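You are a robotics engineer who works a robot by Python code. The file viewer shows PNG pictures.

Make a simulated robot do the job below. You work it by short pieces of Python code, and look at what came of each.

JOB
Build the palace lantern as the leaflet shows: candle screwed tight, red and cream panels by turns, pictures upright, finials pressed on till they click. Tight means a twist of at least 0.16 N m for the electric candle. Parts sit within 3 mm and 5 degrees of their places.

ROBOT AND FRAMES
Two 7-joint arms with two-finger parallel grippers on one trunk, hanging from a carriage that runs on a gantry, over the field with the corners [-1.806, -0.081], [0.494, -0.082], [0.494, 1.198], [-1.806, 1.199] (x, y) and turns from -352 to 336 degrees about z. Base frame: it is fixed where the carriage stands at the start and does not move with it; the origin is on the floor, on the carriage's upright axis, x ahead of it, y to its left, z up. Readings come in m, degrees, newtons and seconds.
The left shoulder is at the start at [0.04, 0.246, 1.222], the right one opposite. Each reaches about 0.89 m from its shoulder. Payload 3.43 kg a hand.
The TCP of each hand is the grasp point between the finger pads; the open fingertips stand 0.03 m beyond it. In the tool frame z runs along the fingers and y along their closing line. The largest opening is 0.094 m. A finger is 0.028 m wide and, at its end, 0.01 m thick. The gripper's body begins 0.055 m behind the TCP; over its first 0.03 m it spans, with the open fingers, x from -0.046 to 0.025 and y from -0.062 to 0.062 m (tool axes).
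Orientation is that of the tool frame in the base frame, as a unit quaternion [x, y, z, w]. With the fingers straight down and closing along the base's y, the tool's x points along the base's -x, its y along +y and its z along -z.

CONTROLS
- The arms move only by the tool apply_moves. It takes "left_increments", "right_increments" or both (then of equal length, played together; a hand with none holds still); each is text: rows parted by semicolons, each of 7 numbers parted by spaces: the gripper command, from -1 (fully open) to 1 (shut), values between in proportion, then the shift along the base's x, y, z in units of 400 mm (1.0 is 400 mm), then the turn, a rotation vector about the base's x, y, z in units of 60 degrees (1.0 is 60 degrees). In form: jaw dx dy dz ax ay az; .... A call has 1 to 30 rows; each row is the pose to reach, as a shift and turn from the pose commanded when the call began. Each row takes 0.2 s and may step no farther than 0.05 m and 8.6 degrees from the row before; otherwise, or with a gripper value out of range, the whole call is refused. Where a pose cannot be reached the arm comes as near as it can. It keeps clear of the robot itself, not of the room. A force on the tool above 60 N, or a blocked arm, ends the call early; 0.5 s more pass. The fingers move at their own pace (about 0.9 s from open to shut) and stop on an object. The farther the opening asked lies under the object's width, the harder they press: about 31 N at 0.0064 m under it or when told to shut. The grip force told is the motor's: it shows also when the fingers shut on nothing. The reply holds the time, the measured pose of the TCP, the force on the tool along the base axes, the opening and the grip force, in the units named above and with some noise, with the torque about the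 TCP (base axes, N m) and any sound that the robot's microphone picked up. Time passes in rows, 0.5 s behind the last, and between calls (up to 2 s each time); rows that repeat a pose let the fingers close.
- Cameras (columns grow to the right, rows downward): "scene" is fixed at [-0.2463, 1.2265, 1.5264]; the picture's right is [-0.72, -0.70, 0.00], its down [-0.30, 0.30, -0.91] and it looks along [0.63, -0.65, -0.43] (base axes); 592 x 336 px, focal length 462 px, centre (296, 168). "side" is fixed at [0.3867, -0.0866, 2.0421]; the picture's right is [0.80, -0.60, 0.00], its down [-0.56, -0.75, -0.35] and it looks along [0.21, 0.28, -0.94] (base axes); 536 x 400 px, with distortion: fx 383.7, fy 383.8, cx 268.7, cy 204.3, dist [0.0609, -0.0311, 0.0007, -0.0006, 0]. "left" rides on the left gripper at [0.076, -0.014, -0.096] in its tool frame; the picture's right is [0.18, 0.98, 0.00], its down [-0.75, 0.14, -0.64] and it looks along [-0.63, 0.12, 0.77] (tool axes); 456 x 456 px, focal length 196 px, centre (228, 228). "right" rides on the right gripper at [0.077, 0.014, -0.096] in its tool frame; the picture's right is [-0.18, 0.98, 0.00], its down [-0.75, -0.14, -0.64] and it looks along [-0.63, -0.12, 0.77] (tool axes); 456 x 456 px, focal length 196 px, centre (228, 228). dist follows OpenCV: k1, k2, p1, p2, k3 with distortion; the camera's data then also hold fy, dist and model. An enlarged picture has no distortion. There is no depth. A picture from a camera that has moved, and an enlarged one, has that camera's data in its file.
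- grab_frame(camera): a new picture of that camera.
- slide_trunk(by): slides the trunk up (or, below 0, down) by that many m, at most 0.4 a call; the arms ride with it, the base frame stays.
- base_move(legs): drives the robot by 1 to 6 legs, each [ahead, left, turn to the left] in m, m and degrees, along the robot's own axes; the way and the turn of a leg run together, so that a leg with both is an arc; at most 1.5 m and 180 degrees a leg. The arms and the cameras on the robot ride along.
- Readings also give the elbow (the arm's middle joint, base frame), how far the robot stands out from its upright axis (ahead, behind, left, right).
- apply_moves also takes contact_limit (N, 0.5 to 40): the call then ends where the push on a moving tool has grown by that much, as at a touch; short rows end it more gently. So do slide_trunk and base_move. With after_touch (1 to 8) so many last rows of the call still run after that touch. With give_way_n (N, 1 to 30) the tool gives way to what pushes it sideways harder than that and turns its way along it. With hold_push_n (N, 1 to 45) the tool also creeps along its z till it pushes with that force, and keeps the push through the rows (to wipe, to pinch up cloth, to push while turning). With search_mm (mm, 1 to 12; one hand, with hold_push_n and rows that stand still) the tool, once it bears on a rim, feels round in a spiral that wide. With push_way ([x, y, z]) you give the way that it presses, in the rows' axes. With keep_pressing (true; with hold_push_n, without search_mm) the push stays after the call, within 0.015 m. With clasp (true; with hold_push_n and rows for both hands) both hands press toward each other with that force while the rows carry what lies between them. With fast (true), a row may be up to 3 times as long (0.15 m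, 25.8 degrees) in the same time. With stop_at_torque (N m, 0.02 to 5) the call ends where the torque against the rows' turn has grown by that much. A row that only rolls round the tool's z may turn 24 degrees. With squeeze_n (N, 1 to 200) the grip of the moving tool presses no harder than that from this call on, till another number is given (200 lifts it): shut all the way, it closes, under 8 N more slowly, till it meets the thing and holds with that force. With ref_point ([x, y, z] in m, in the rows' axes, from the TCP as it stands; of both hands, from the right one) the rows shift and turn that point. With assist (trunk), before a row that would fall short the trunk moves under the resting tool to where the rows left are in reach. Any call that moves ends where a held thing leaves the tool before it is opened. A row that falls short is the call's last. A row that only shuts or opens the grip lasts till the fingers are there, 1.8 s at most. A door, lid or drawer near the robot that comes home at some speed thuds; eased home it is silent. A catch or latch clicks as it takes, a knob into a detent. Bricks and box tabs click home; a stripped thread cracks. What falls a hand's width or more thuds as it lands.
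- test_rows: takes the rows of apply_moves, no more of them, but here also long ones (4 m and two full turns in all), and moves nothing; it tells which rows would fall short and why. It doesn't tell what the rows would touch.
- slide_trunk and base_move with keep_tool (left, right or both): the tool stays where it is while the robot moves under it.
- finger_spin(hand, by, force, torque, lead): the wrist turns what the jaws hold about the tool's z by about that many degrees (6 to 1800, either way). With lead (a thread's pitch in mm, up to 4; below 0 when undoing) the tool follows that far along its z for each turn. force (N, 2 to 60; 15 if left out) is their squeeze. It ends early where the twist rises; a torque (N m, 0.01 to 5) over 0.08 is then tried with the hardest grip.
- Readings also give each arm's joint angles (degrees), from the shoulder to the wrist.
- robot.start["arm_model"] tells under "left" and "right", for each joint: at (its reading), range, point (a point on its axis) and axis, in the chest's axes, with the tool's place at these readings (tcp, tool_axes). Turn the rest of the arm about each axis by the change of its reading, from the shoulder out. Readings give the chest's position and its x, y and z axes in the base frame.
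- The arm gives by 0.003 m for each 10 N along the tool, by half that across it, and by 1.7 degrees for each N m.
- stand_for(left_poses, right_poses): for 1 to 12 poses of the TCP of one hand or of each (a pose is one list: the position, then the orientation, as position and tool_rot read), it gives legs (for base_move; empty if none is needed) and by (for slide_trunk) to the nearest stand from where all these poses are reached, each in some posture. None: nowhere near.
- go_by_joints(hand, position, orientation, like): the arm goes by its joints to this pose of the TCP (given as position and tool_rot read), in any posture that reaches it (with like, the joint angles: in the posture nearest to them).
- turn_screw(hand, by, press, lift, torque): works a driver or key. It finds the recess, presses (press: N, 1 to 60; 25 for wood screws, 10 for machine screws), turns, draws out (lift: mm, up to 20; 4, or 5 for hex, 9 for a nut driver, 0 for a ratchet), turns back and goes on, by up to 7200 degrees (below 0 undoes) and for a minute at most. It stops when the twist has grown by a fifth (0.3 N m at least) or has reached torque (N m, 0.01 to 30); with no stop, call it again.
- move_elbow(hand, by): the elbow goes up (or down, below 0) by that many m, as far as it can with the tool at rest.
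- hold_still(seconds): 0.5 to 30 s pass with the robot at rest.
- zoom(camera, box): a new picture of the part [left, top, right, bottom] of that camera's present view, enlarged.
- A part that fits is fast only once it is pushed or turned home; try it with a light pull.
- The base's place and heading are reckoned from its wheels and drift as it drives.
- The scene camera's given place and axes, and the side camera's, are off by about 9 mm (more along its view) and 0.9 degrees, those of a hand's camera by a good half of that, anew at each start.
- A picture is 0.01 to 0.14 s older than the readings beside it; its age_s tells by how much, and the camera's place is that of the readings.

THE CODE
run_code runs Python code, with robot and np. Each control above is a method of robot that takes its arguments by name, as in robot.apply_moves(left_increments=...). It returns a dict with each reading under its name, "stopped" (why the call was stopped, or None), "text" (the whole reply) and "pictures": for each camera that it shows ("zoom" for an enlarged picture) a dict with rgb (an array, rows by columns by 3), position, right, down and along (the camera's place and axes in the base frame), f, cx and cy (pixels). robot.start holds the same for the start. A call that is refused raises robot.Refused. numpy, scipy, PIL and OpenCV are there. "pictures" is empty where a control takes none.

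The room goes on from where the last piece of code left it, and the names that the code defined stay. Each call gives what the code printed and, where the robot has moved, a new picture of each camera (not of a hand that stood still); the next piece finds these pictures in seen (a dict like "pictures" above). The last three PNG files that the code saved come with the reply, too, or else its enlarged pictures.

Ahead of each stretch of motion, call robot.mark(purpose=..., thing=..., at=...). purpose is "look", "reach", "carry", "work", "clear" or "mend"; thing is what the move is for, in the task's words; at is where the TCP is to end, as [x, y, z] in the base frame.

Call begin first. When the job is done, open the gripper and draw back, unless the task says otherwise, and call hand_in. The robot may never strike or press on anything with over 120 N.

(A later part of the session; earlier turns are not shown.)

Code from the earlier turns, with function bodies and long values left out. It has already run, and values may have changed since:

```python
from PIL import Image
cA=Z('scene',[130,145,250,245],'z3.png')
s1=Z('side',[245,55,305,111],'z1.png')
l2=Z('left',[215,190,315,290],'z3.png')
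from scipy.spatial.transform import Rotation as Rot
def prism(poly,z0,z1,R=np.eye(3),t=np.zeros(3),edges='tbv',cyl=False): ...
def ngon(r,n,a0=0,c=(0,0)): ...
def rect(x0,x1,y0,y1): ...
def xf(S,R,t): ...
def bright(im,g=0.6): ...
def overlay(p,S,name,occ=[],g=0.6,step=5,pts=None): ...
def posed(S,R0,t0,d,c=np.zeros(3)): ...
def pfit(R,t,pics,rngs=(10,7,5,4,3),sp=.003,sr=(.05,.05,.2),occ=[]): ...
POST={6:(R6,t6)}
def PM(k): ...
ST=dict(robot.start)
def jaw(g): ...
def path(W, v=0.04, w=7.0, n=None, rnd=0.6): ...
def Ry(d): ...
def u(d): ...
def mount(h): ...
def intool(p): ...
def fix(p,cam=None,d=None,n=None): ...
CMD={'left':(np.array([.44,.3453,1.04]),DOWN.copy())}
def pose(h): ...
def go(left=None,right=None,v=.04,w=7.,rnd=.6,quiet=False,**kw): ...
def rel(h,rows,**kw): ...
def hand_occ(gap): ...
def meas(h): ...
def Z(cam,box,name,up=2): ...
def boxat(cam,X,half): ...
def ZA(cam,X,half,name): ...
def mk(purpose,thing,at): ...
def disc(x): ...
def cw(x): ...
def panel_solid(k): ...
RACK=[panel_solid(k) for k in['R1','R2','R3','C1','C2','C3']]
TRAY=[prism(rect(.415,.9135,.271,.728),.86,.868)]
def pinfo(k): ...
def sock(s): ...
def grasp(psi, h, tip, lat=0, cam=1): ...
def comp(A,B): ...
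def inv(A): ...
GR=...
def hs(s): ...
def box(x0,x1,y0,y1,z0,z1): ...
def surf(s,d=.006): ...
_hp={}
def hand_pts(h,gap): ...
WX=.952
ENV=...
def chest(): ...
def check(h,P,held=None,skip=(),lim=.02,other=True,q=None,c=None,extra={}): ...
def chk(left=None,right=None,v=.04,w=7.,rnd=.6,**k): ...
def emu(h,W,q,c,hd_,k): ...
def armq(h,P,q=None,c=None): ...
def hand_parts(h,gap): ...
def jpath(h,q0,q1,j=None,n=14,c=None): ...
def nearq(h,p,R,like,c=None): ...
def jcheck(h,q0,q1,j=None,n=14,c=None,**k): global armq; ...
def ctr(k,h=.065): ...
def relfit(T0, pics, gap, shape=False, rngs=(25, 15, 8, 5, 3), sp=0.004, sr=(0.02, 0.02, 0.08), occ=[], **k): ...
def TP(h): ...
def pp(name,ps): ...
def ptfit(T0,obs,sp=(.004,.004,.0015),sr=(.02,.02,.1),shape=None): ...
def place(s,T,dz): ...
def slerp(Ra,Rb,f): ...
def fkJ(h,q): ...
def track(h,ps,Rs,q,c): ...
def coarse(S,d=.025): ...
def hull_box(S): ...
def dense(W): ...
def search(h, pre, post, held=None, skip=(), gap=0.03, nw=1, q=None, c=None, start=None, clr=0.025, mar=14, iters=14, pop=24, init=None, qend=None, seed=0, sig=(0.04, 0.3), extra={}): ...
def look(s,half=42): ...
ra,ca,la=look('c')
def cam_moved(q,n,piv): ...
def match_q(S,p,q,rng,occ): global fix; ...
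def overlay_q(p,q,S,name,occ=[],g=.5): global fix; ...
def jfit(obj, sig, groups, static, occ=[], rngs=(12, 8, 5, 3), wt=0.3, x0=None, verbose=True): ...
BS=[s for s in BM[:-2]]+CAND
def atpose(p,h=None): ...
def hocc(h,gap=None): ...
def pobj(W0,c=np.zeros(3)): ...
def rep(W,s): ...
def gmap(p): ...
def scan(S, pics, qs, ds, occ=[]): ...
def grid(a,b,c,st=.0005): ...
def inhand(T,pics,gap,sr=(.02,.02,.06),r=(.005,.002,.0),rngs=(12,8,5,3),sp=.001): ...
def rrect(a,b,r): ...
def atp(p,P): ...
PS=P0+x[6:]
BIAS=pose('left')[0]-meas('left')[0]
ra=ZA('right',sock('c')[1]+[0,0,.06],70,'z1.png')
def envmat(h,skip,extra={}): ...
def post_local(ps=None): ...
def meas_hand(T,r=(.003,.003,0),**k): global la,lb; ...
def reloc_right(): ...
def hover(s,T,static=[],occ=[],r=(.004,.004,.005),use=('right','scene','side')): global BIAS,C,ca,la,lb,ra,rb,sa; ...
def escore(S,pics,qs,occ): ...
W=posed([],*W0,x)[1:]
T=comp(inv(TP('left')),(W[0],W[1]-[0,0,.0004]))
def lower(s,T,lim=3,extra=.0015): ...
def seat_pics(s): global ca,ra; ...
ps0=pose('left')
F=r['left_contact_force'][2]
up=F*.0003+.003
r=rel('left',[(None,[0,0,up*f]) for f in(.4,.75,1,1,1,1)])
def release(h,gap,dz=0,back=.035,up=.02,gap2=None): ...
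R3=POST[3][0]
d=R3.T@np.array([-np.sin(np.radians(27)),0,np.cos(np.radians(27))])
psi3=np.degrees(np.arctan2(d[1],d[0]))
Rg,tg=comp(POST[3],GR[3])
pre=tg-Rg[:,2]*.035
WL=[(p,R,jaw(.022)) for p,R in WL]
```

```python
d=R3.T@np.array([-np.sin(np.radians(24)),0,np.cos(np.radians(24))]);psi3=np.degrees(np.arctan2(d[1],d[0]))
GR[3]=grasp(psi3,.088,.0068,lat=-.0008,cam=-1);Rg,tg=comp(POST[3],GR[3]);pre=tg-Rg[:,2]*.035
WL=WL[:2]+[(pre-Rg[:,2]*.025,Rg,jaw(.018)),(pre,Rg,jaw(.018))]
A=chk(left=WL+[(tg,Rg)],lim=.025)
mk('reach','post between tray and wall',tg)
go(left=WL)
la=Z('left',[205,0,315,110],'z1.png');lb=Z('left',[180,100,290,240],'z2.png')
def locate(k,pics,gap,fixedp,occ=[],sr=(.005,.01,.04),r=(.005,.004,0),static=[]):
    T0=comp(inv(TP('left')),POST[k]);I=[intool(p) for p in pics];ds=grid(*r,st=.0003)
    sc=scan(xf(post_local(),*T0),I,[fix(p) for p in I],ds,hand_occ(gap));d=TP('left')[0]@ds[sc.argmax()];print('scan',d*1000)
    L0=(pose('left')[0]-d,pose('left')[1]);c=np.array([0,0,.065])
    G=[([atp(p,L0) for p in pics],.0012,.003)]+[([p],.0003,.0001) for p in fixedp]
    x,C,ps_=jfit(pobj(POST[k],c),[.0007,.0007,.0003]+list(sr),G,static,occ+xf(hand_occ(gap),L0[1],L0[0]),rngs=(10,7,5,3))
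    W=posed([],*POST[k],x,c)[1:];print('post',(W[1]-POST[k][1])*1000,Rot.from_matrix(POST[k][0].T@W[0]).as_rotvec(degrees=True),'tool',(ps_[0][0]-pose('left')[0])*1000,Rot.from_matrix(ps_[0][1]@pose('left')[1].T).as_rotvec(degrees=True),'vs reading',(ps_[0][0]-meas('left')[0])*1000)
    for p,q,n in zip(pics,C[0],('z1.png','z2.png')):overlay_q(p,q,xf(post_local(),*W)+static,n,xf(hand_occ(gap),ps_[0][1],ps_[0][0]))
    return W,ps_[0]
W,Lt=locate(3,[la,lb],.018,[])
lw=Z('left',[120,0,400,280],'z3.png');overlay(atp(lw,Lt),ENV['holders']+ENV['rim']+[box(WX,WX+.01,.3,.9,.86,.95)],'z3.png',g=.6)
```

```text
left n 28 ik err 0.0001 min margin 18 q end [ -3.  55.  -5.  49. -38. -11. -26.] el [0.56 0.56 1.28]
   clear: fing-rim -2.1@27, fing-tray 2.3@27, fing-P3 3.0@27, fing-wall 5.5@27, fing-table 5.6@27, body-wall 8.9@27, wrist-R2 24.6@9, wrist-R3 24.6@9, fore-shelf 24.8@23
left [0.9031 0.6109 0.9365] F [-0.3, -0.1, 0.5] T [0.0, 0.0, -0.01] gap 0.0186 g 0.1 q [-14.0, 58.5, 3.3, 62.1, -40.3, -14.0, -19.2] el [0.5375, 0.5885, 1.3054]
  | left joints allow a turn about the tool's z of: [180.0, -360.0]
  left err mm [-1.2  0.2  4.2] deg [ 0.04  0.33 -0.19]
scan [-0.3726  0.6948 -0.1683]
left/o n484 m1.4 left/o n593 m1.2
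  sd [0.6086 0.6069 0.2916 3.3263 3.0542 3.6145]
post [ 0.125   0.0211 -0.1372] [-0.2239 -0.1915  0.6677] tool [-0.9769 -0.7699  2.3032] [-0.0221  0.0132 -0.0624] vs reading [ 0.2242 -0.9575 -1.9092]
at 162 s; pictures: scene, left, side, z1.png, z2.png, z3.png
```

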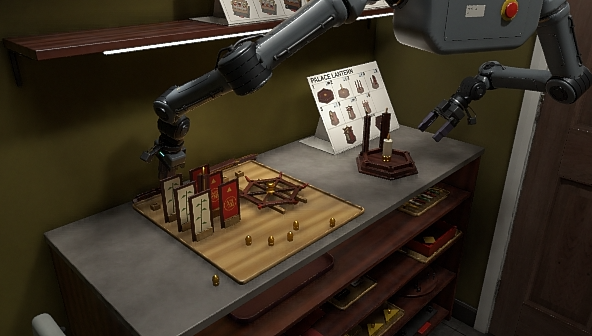

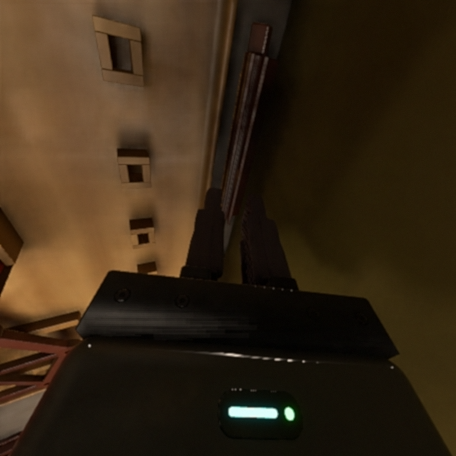

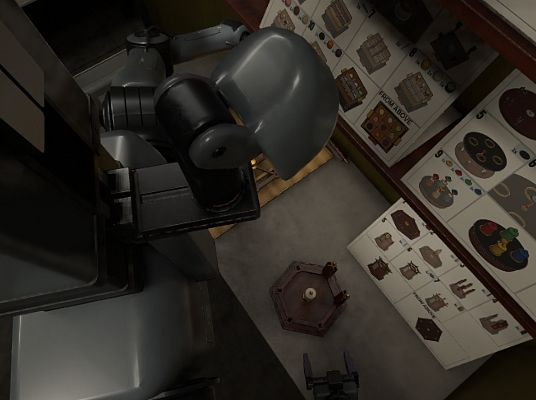

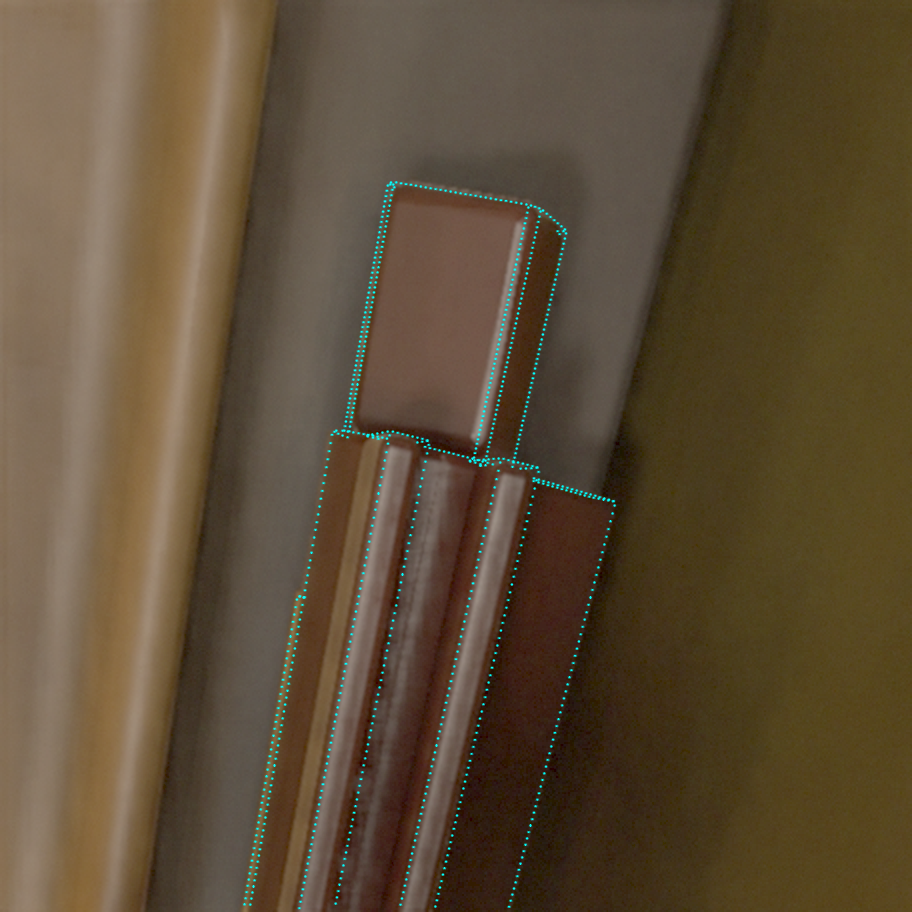

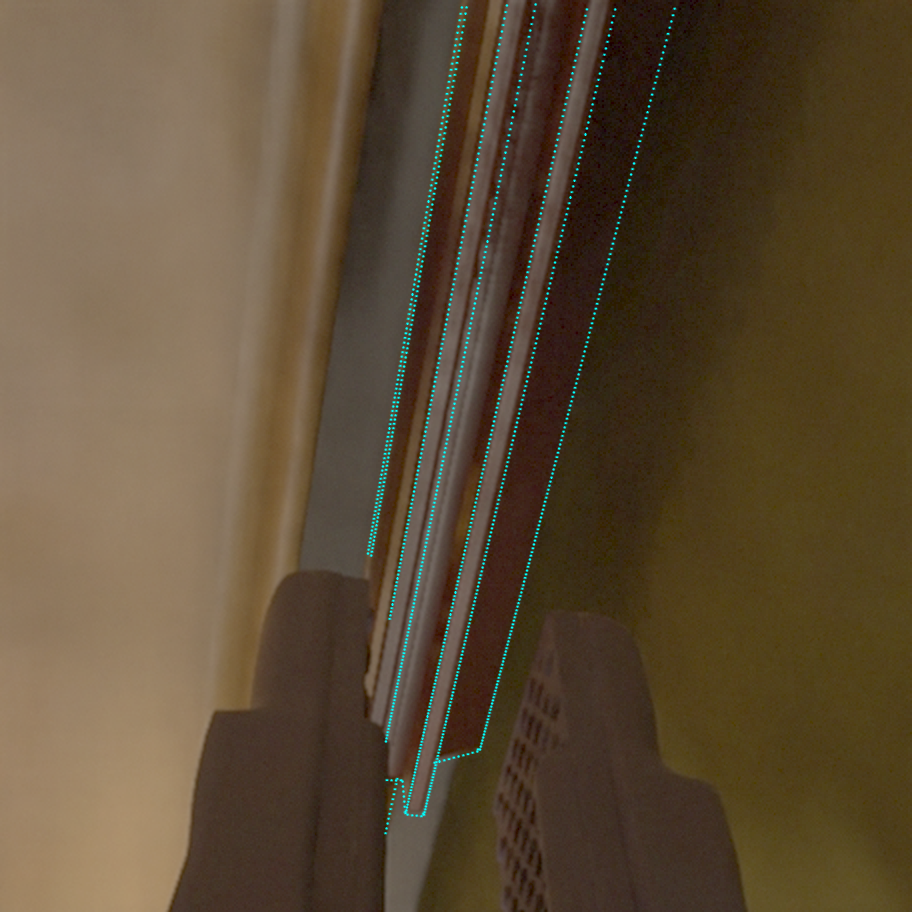

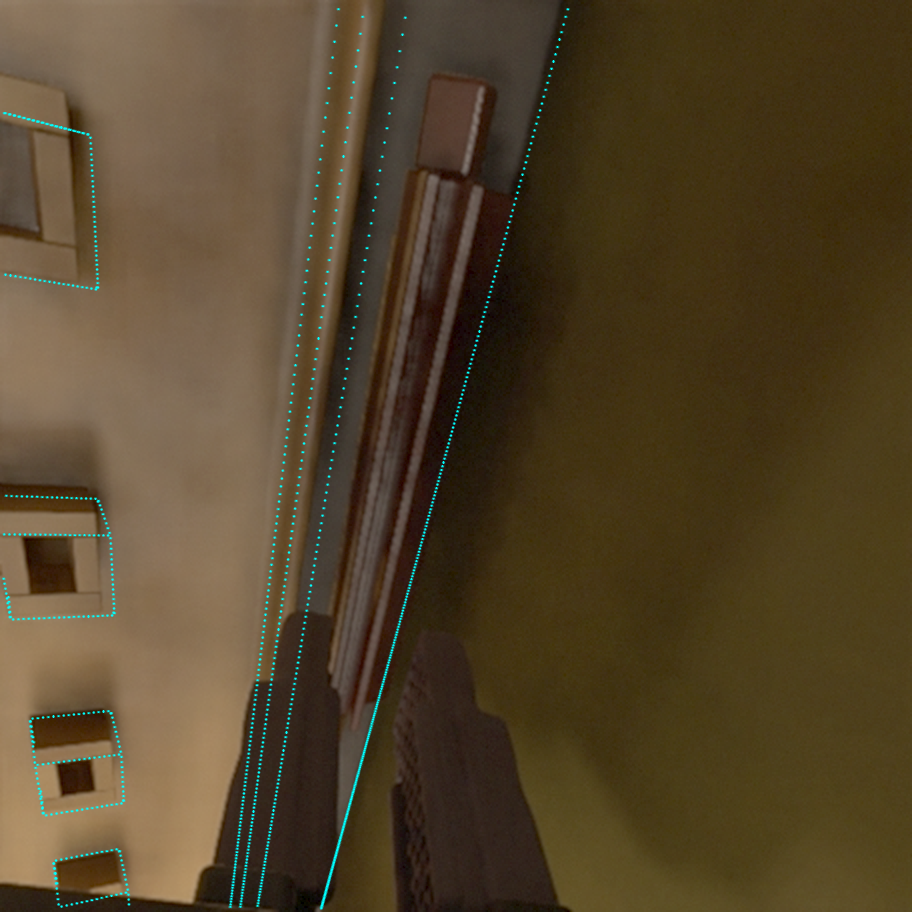

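```python
POST[3]=W;ENV['P3']=PM(3);CMD['left']=Lt;ENV['rim'][0]=box(.904,.911,.271,.728,.86,.871);ENV['tray']=[box(.415,.911,.271,.728,.86,.8633)]
GR[3]=grasp(psi3,.088,.0066,lat=-.0008,cam=-1);Rg,tg=comp(POST[3],GR[3])
WL=[(tg-Rg[:,2]*.016,Rg,jaw(.018)),(tg,Rg,jaw(.018))]
A=chk(left=WL,v=.02)
mk('reach','post between tray and wall',tg)
go(left=WL,v=.02,contact_limit=2.5)
T=meas_hand(inv(GR[3]),sr=(.004,.004,.02),sp=.0007)
```

```text
left n 4 ik err 0.0000 min margin 45 q end [ -3.  54.  -4.  50. -37. -12. -27.] el [0.56 0.56 1.28]
   clear: fing-rim -0.4@3, fing-tray 1.7@3, fing-P3 3.0@3, fing-wall 4.9@3, fing-table 5.0@3, body-wall 9.3@3
STOPPED stopped in row 4 (left hand): the force on the tool changed by as much as was asked; the commanded pose now lies on the row's line, as far along as the tool got
left [0.9144 0.6128 0.9095] F [-0.7, -0.3, 0.2] T [-0.02, 0.04, 0.0] gap 0.0186 g 0.3 q [-5.5, 55.6, -2.2, 52.8, -38.0, -12.5, -24.6] el [0.5555, 0.5667, 1.2882]
  | left joints allow a turn about the tool's z of: [190.0, -360.0]
  | stopped in row 4 (left hand): the force on the tool changed by as much as was asked; the commanded pose now lies on the row's line, as far along as the tool got
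  left err mm [-4.4  2.3  9.7] deg [0.02 0.41 0.01]
left/o n520 m1.7 left/o n530 m0.9
  sd [0.0293 0.0443 0.2589 2.3481 0.9592 1.7042]
grasp [-0.0211 -0.0376  0.0867] was [-0.0166 -0.0326  0.088 ] rot [-0.365   0.0026 -1.5617] psi -117.3
at 164 s; pictures: scene, left, side, z1.png, z2.png
```

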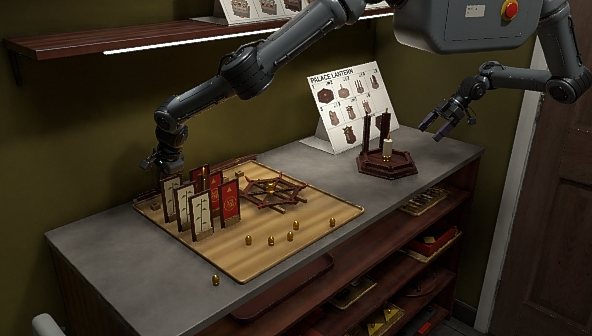

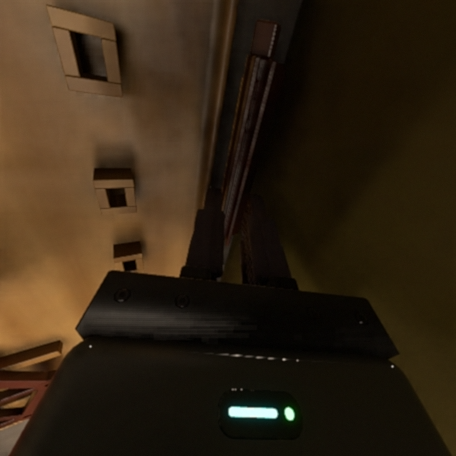

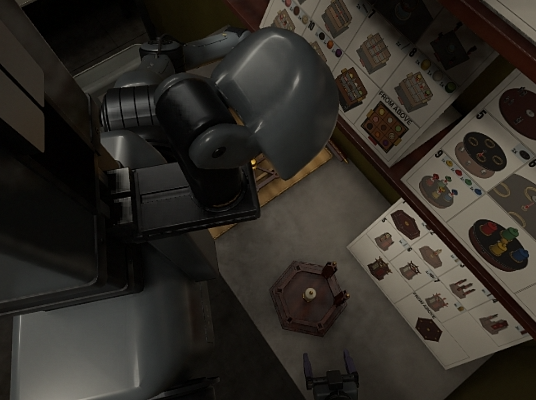

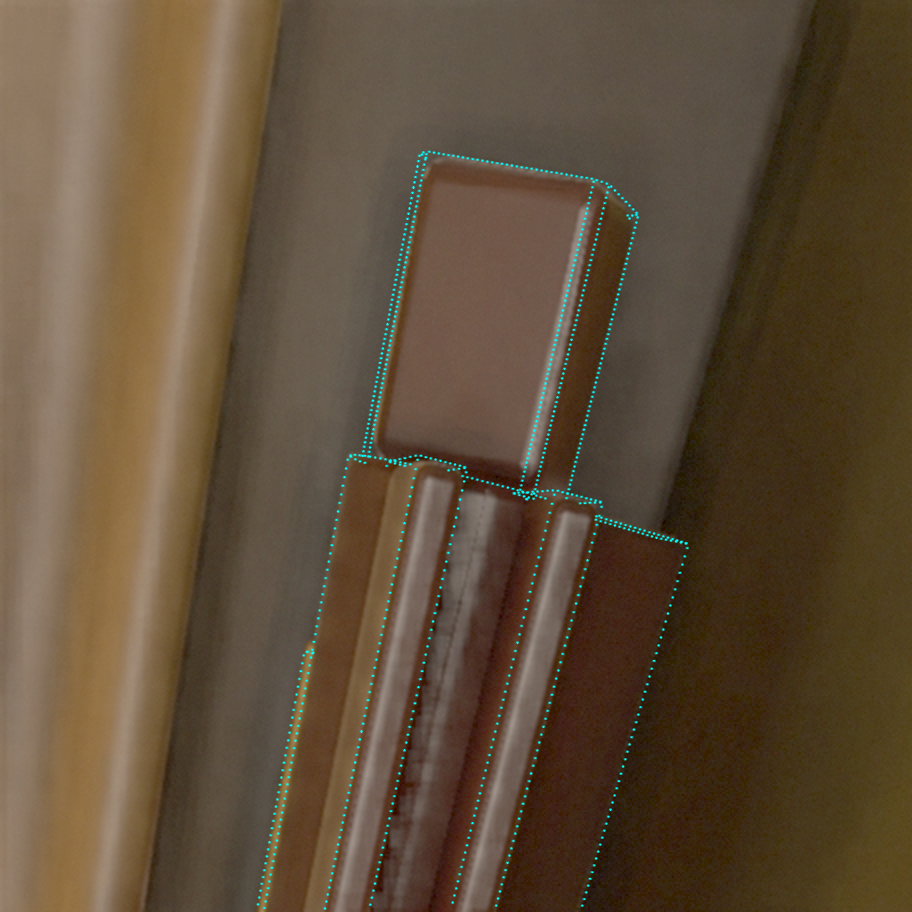

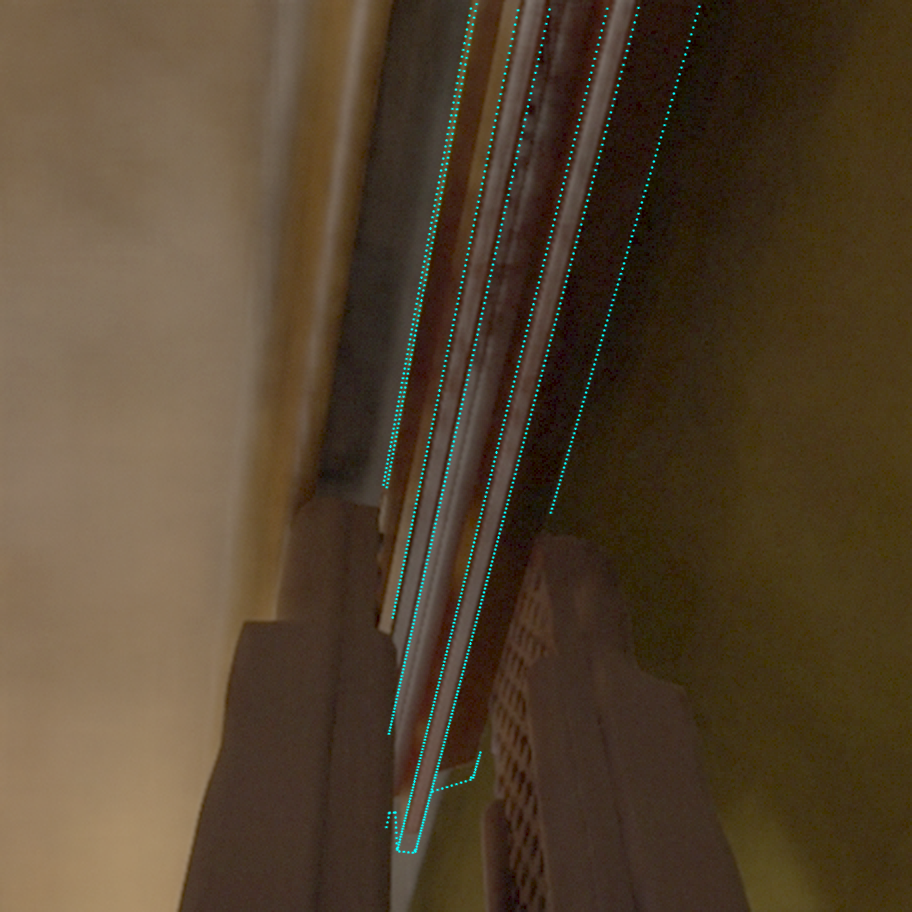

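```python
CMD['left']=(tg-Rg[:,2]*.008,Rg)
r=rel('left',[(None,[.002,0,.0005]),(None,[.004,0,.0005]),(None,[.004,0,-.002]),(None,[.004,0,-.0045]),(None,[.0037,0,-.0066])],contact_limit=3)
T=meas_hand(inv(GR[3]),sr=(.004,.004,.04),sp=.0007)
```

```text
STOPPED stopped in row 2 (left hand): the force on the tool changed by as much as was asked; the commanded pose now lies on the row's line, as far along as the tool got
left [0.9148 0.6127 0.9108] F [-0.4, -0.1, 0.6] T [0.01, -0.01, 0.02] gap 0.0186 g 0.0 q [-5.4, 55.5, -2.4, 52.7, -38.0, -12.4, -24.7] el [0.5579, 0.5667, 1.2856]
  | left joints allow a turn about the tool's z of: [190.0, -360.0]
  | stopped in row 2 (left hand): the force on the tool changed by as much as was asked; the commanded pose now lies on the row's line, as far along as the tool got
left/o n524 m1.4 left/o n542 m0.7
  sd [0.0273 0.0391 0.2316 2.2097 0.8704 1.6061]
grasp [-0.0204 -0.0372  0.0872] was [-0.0166 -0.0326  0.088 ] rot [-0.3265 -0.0794  0.2793] psi -115.5
at 165 s; pictures: scene, side, z1.png, z2.png
```

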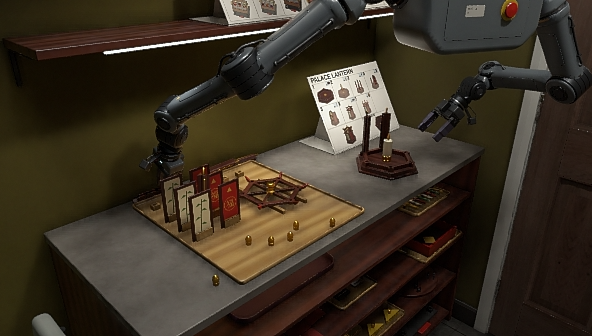

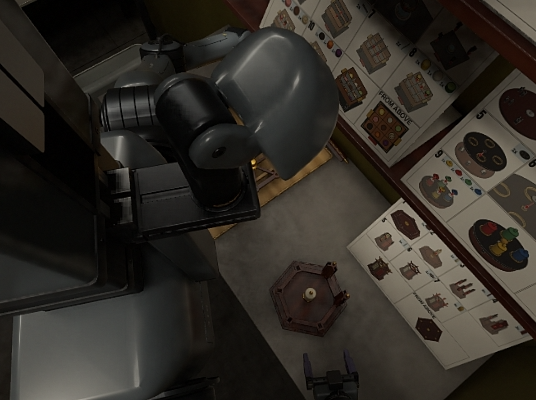

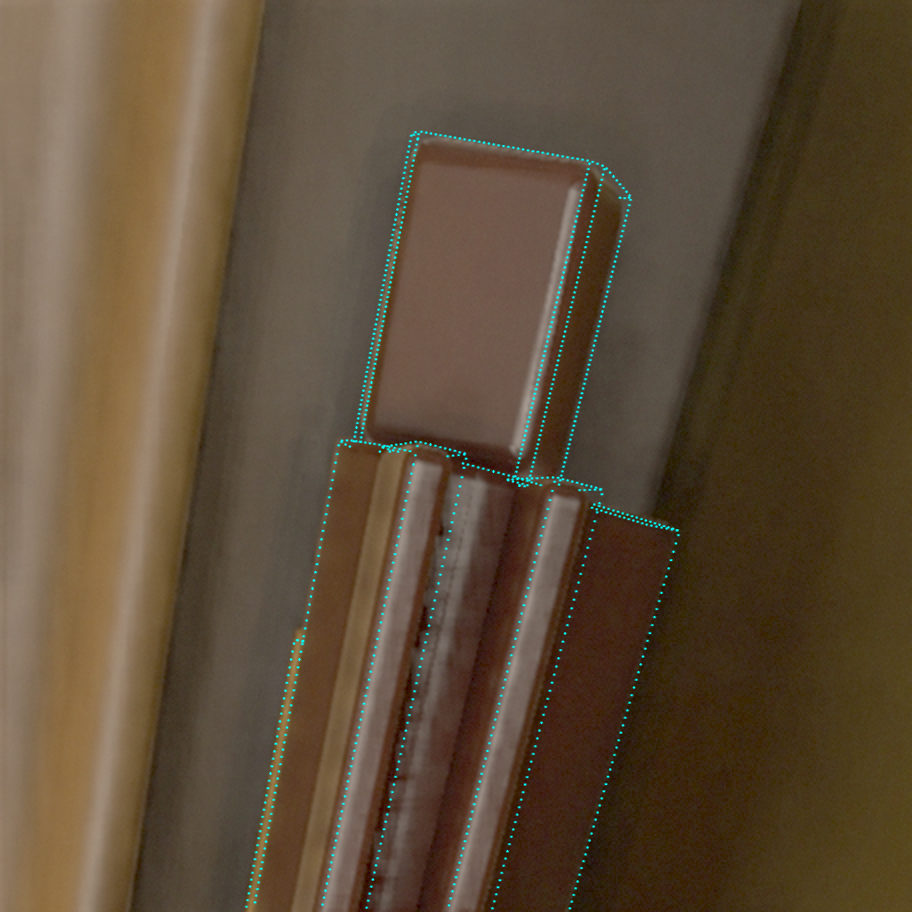

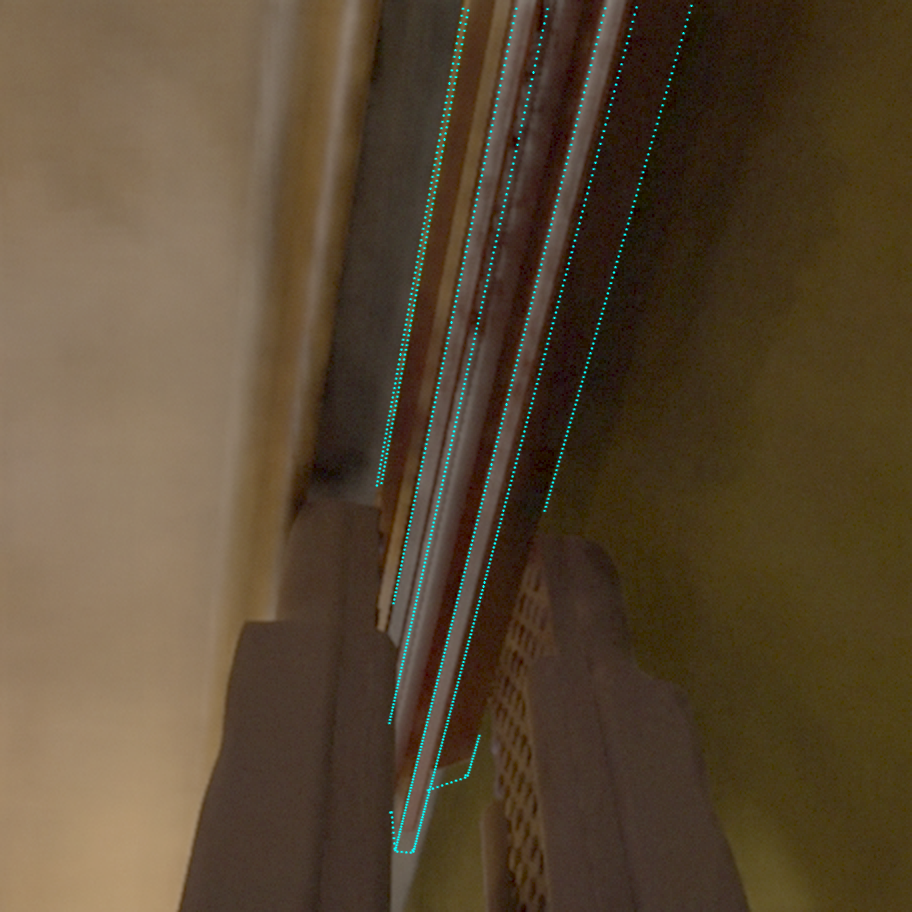

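```python
def hand_parts(h,gap):
    m,M=mount(h);g=gap/2
    F=[box(-.014,.014,g,g+.01,.008,.03),box(-.014,.014,-g-.01,-g,.008,.03),box(-.0155,.0155,g,g+.015,-.055,.008),box(-.0155,.0155,-g-.015,-g,-.055,.008)]
    Bd=[box(-.025,.025,-.062,.062,-.085,-.055),box(-.047,-.02,-.03,.03,-.105,-.055),box(-.028,.028,-.055,.055,-.115,-.085),prism(ngon(.04,8),-.16,-.115)]
    return dict(fing=F,body=Bd,cam=[prism(rect(-.0125,.0125,-.0125,.0125),-.03,.0,M,m)])
_hp.clear()
# present pose: tips 15.3 mm from the axis, 1.4 mm to the wall side of the groove pair
R3,t3=POST[3];fin=R3@u(-120);side=R3@u(-30)
tipnow=t3+R3[:,2]*.0875+fin*.0153-side*.0014
CMD['left']=(tipnow-Rg[:,2]*.03,Rg);print((CMD['left'][0]-meas('left')[0])*1000)
Rn=Ry(-5)@Rg;tipa=t3+R3[:,2]*.0875+fin*.0153-side*.0002;tipb=t3+R3[:,2]*.0875+fin*.0068-side*.0005
WL=[(tipa-Rn[:,2]*.03,Rn,jaw(.015)),(tipb-Rn[:,2]*.03,Rn,jaw(.015))]
_=check('left',path([(*WL[0],),(*WL[1],)],v=.001),lim=.012)
p0,R0=pose('left');w=[0,-5,0]
rows=[(jaw(.015),(WL[0][0]-p0)*.5,np.array(w)*.5)]+[(None,WL[0][0]-p0,w)]*3+[(None,WL[0][0]+(WL[1][0]-WL[0][0])*f-p0,w) for f in(.33,.66,1)]
r=rel('left',rows,contact_limit=3)
GR[3]=comp(inv(POST[3]),(Rn,WL[1][0]))
T=meas_hand(inv(GR[3]),sr=(.004,.004,.04),sp=.0007)
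```

```text
[ 1.9945 -1.6128 -2.4772]
left n 11 ik err 0.0001 min margin 52 q end [ -9.  54.  -1.  54. -30. -10. -26.] el [0.54 0.57 1.28]
   clear: fing-rim -0.1@10, fing-P3 1.2@8, fing-tray 2.9@8, fing-table 4.5@10, fing-wall 6.8@10, body-wall 10.1@10
STOPPED stopped in row 7 (left hand): the force on the tool changed by as much as was asked; the commanded pose now lies on the row's line, as far along as the tool got
left [0.9121 0.6125 0.9079] F [1.6, -0.2, 0.3] T [-0.03, -0.01, -0.01] gap 0.0145 g 0.0 q [-11.0, 54.4, 0.0, 56.4, -30.8, -10.3, -25.1] el [0.5385, 0.5701, 1.2814]
  | left joints allow a turn about the tool's z of: [190.0, -360.0]
  | stopped in row 7 (left hand): the force on the tool changed by as much as was asked; the commanded pose now lies on the row's line, as far along as the tool got
left/o n550 m1.9 left/o n546 m1.0
  sd [0.0295 0.0443 0.2556 2.3803 0.7764 1.6678]
grasp [-0.0181 -0.0386  0.0869] was [-0.0145 -0.0337  0.0875] rot [-0.1102 -0.044  -1.5583] psi -112.3
at 167 s; pictures: scene, left, side, z1.png, z2.png
```

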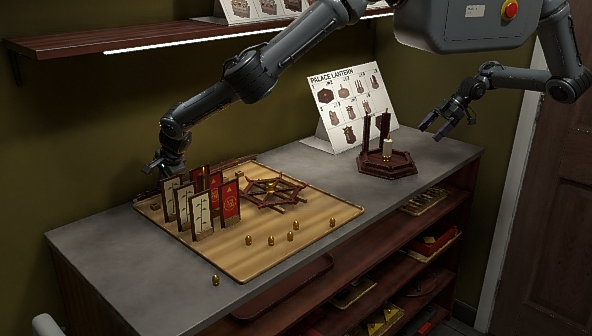

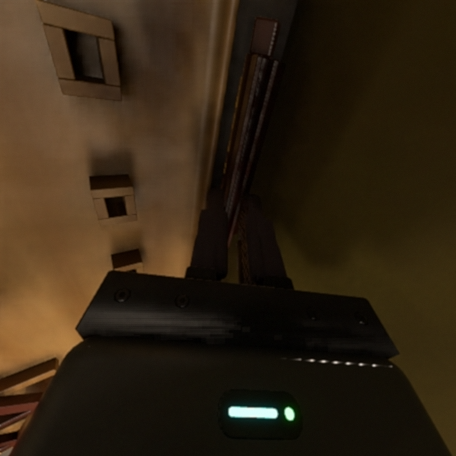

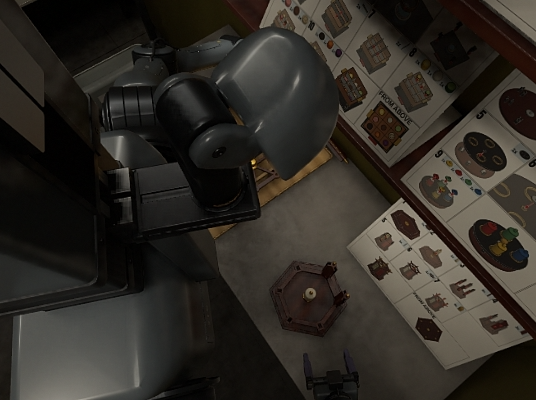

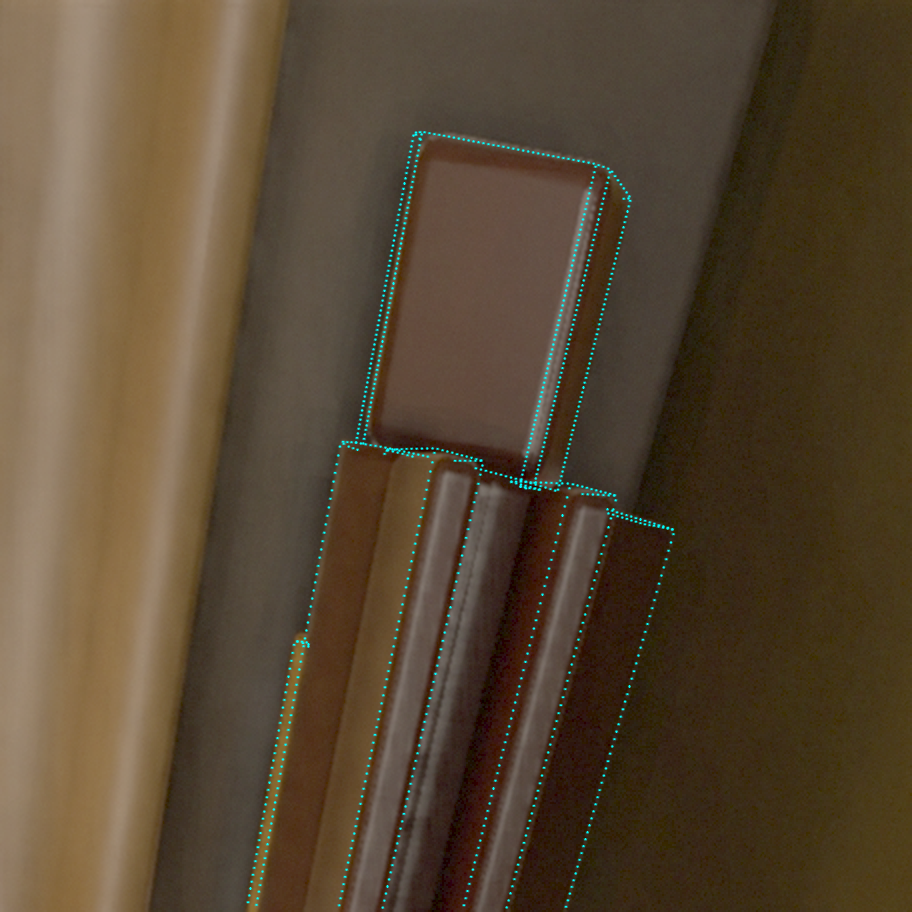

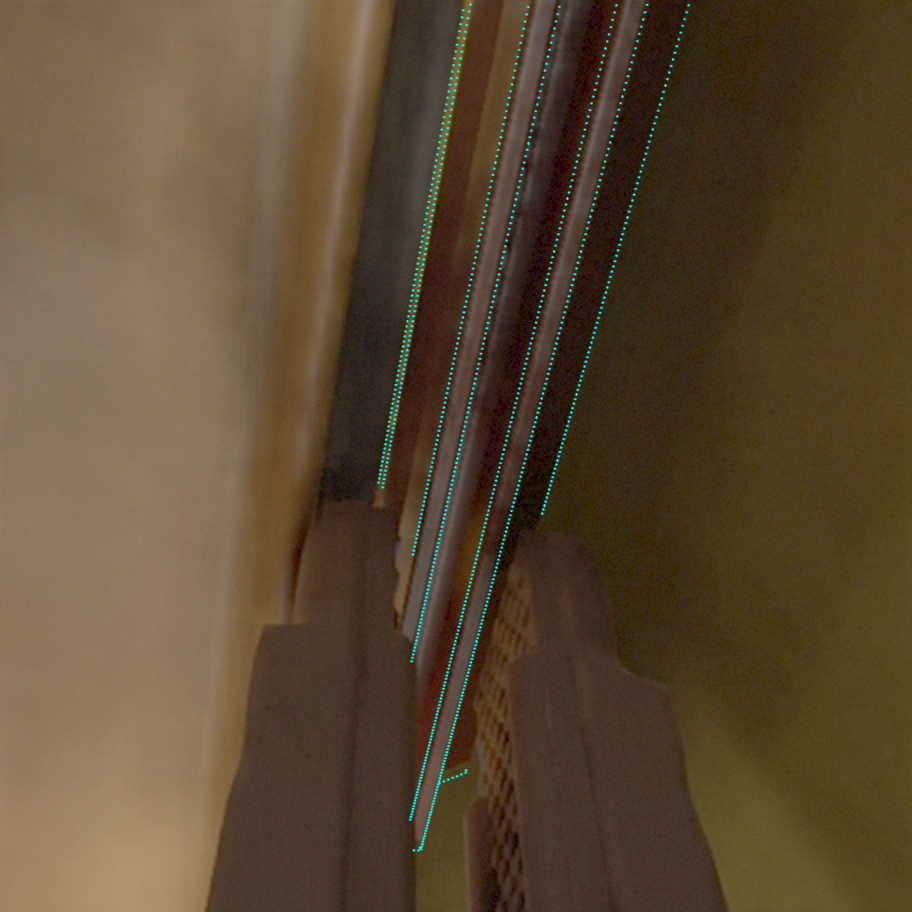

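```python
import inspect
p,R=meas('left');print(p,R.round(3))
la=Z('left',[130,130,330,330],'z1.png')
sa=ZA('side',p+[0,0,-.02],40,'z2.png')
ca=ZA('scene',p+[0,0,-.02],40,'z3.png')
print(POST[3])
```

```text
[0.9104 0.6141 0.9084] [[-0.013  0.87   0.494]
 [ 1.     0.017 -0.003]
 [-0.011  0.494 -0.87 ]]
(array([[-0.6368,  0.7709,  0.0155],
       [-0.0162,  0.0068, -0.9998],
       [-0.7709, -0.637 ,  0.0082]]), array([0.9303, 0.7001, 0.866 ]))
at 167 s; pictures: z1.png, z2.png, z3.png
```

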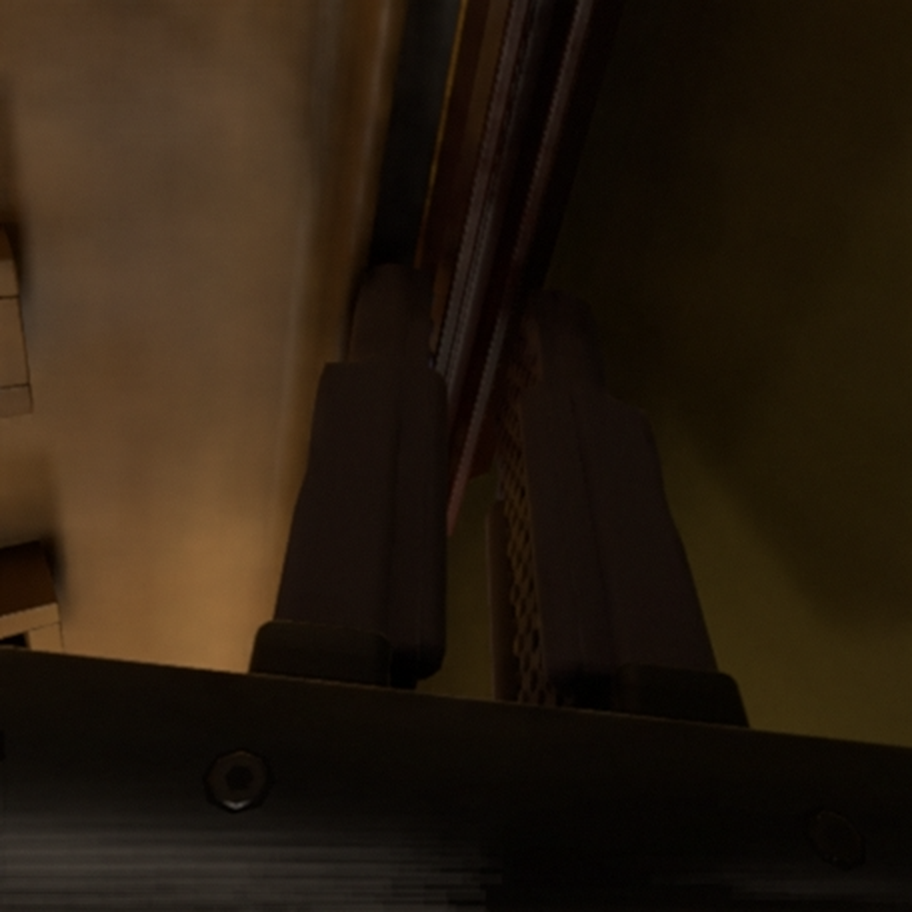

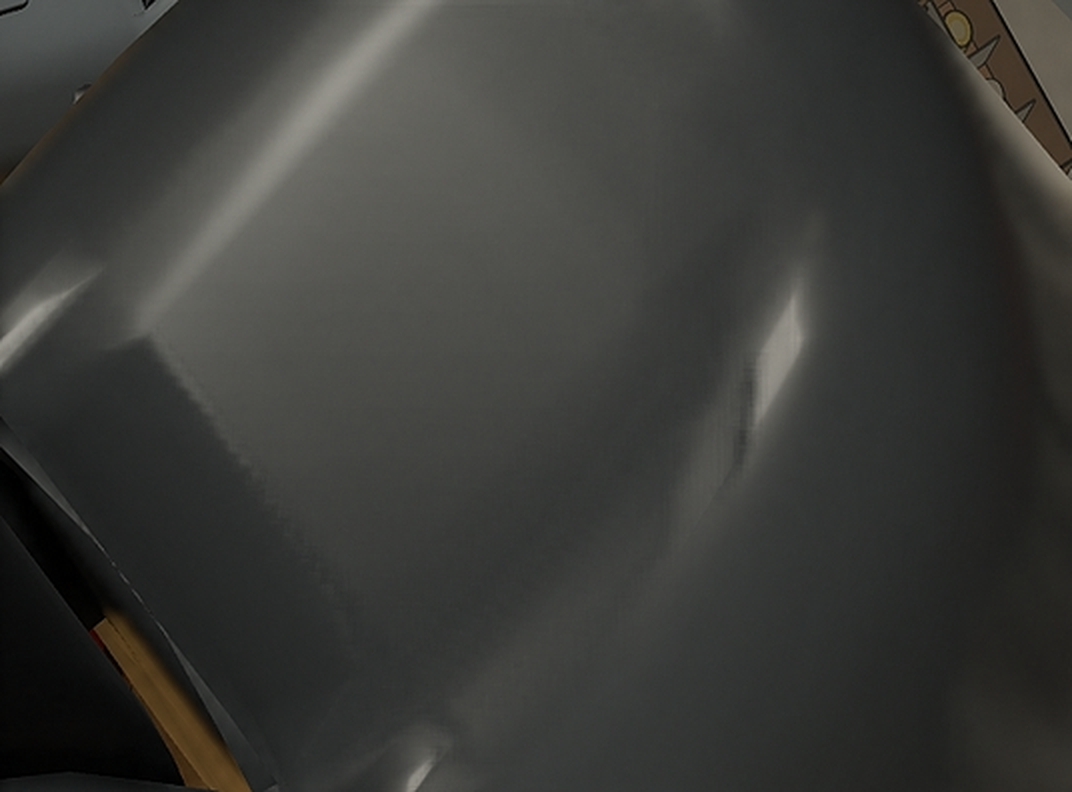

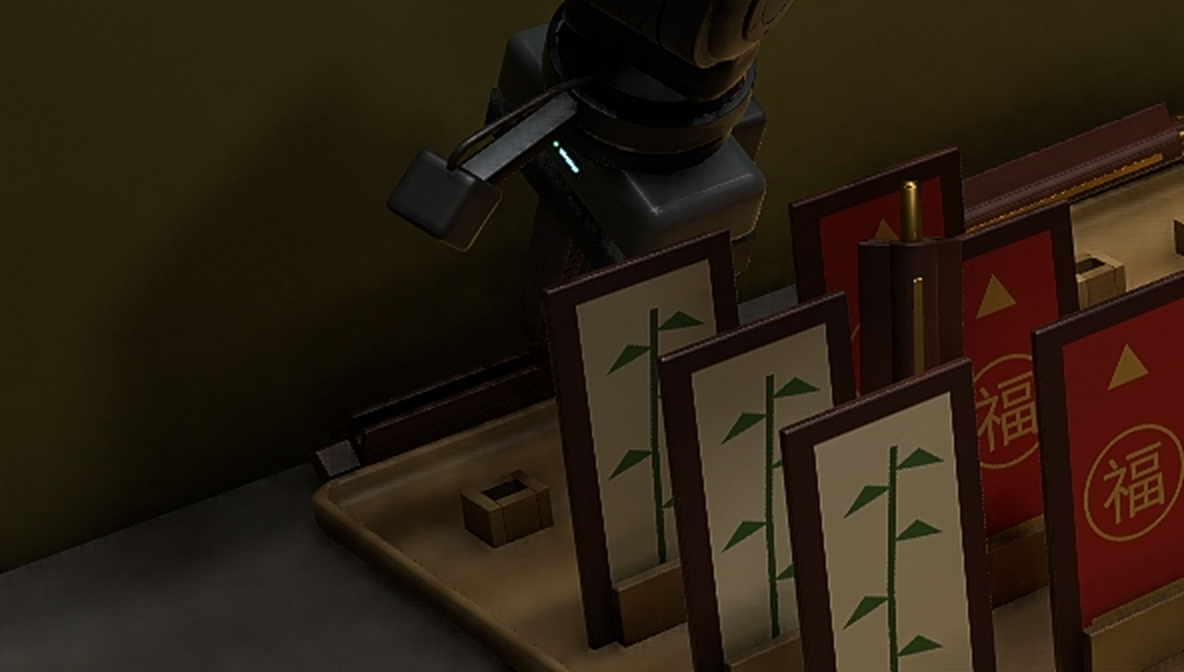

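```python
p,R=meas('left');y_,z_=R[:,1],R[:,2]
mk('reach','post',p+y_*.002+z_*.0055)
r=rel('left',[(None,y_*.0016+z_*.001),(None,y_*.002+z_*.003),(None,y_*.002+z_*.0055)],contact_limit=4)
print(r['text'][-900:])
la=Z('left',[170,150,290,270],'z1.png');Image.fromarray(bright(la['rgb'],.45)).save('z1.png')
```

```text
left [0.9176 0.6112 0.9013] F [0.2, 0.0, -0.9] T [0.01, 0.0, -0.01] gap 0.0146 g 0.1 q [-8.3, 53.9, -1.5, 53.8, -31.0, -9.8, -26.3] el [0.5451, 0.5666, 1.2791]
  | left joints allow a turn about the tool's z of: [190.0, -360.0]
t: [0.678, 0.689, 0.177, 0.183]
left_contact_force: [0.2, 0.0, -0.9]
left_wrist_torque: [0.01, 0.0, -0.01]
left_finger_gap: 0.0146
left_gripper_force: 0.1
left_joint angles: [-8.3, 53.9, -1.5, 53.8, -31.0, -9.8, -26.3]
left_elbow: [0.5451, 0.5666, 1.2791]
right_position: [0.4797, -0.2001, 0.9809]
right_tool_rot: [-0.459, 0.804, 0.186, 0.329]
right_contact_force: [-0.7, 1.1, 0.7]
right_wrist_torque: [-0.01, -0.01, 0.0]
right_finger_gap: 0.0917
right_gripper_force: 0.0
right_joint angles: [-11.9, 32.4, -2.0, 102.7, -78.4, -14.7, 5.3]
right_elbow: [0.1147, -0.2745, 1.1939]
left joints allow a turn about the tool's z of: [190.0, -360.0]
trunk travel left (down, up): [-0.634, 0.147]
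robot x, y, heading: [0.2815, 0.1171, -25.3]
stands out: [0.395, 0.094, 0.785, 0.5]
chest position: [0.2841, 0.1137, 1.4811]
chest axes: [[0.905, -0.4254, 0.0001], [0.4254, 0.905, -0.0001], [-0.0001, 0.0001, 1.0]]
at 168 s; pictures: scene, left, side, z1.png
```

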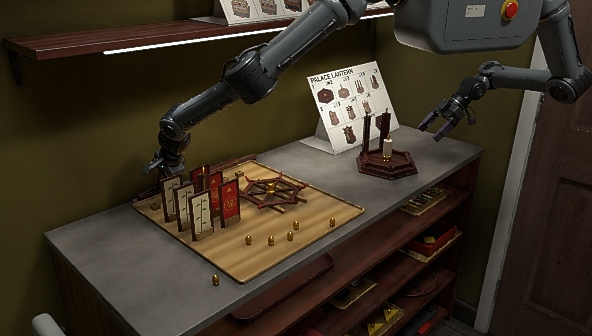

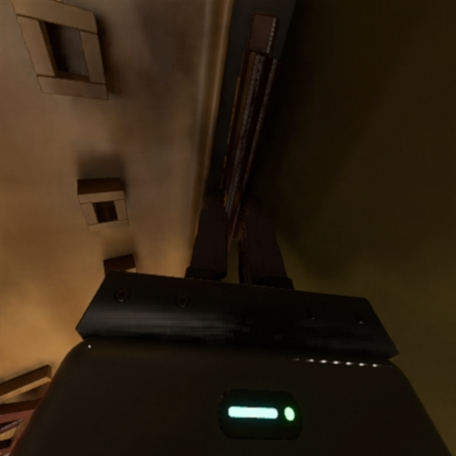

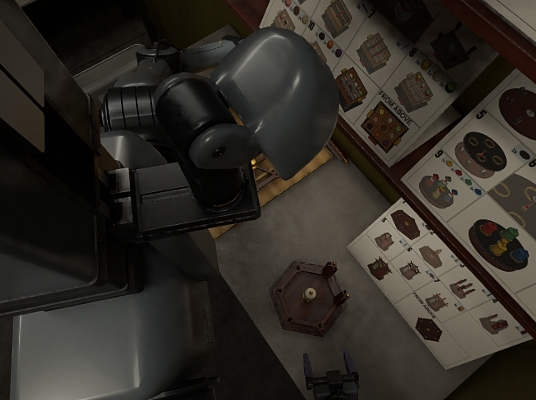

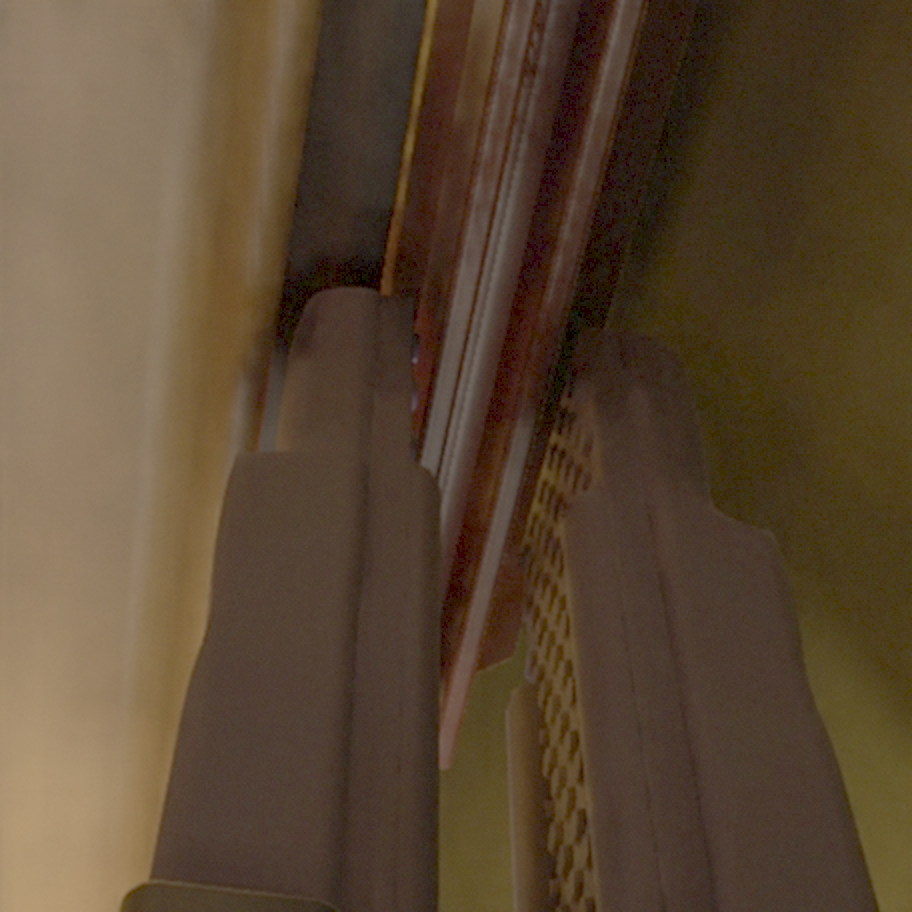

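```python
CMD.pop('left',None)
r=rel('left',[(1,),(1,)],squeeze_n=28)
CMD.pop('left',None)
la=Z('left',[150,0,340,260],'z1.png');lb=Z('left',[170,150,290,270],'z2.png')
gap=ST['left_finger_gap']
Rg,tg=grasp(-120,.087,.007,0,-1);T=inv((Rg,tg))
T=inhand(T,[la,lb],gap,r=(.005,.002,.003));print(inv(T))
for p_,n in((la,'z1.png'),(lb,'z2.png')):overlay(intool(p_),xf(post_local(),*T),n,hand_occ(gap),g=.45)
```

```text
left [0.9174 0.6112 0.9011] F [-0.4, -0.5, 0.2] T [-0.01, 0.03, -0.01] gap 0.0105 g 31.1 q [-8.3, 53.9, -1.5, 53.8, -31.0, -9.8, -26.3] el [0.5451, 0.5666, 1.2791]
  | left joints allow a turn about the tool's z of: [190.0, -360.0]
left/o n473 m1.1 left/o n359 m1.0
  sd [0.0746 0.0481 0.3015 5.0741 2.0187 2.6839]
(array([[ 0.0031, -0.8765,  0.4814],
       [-0.0021,  0.4814,  0.8765],
       [-1.    , -0.0037, -0.0003]]), array([-0.0192, -0.035 ,  0.0875]))
at 169 s; pictures: scene, left, side, z1.png, z2.png
```

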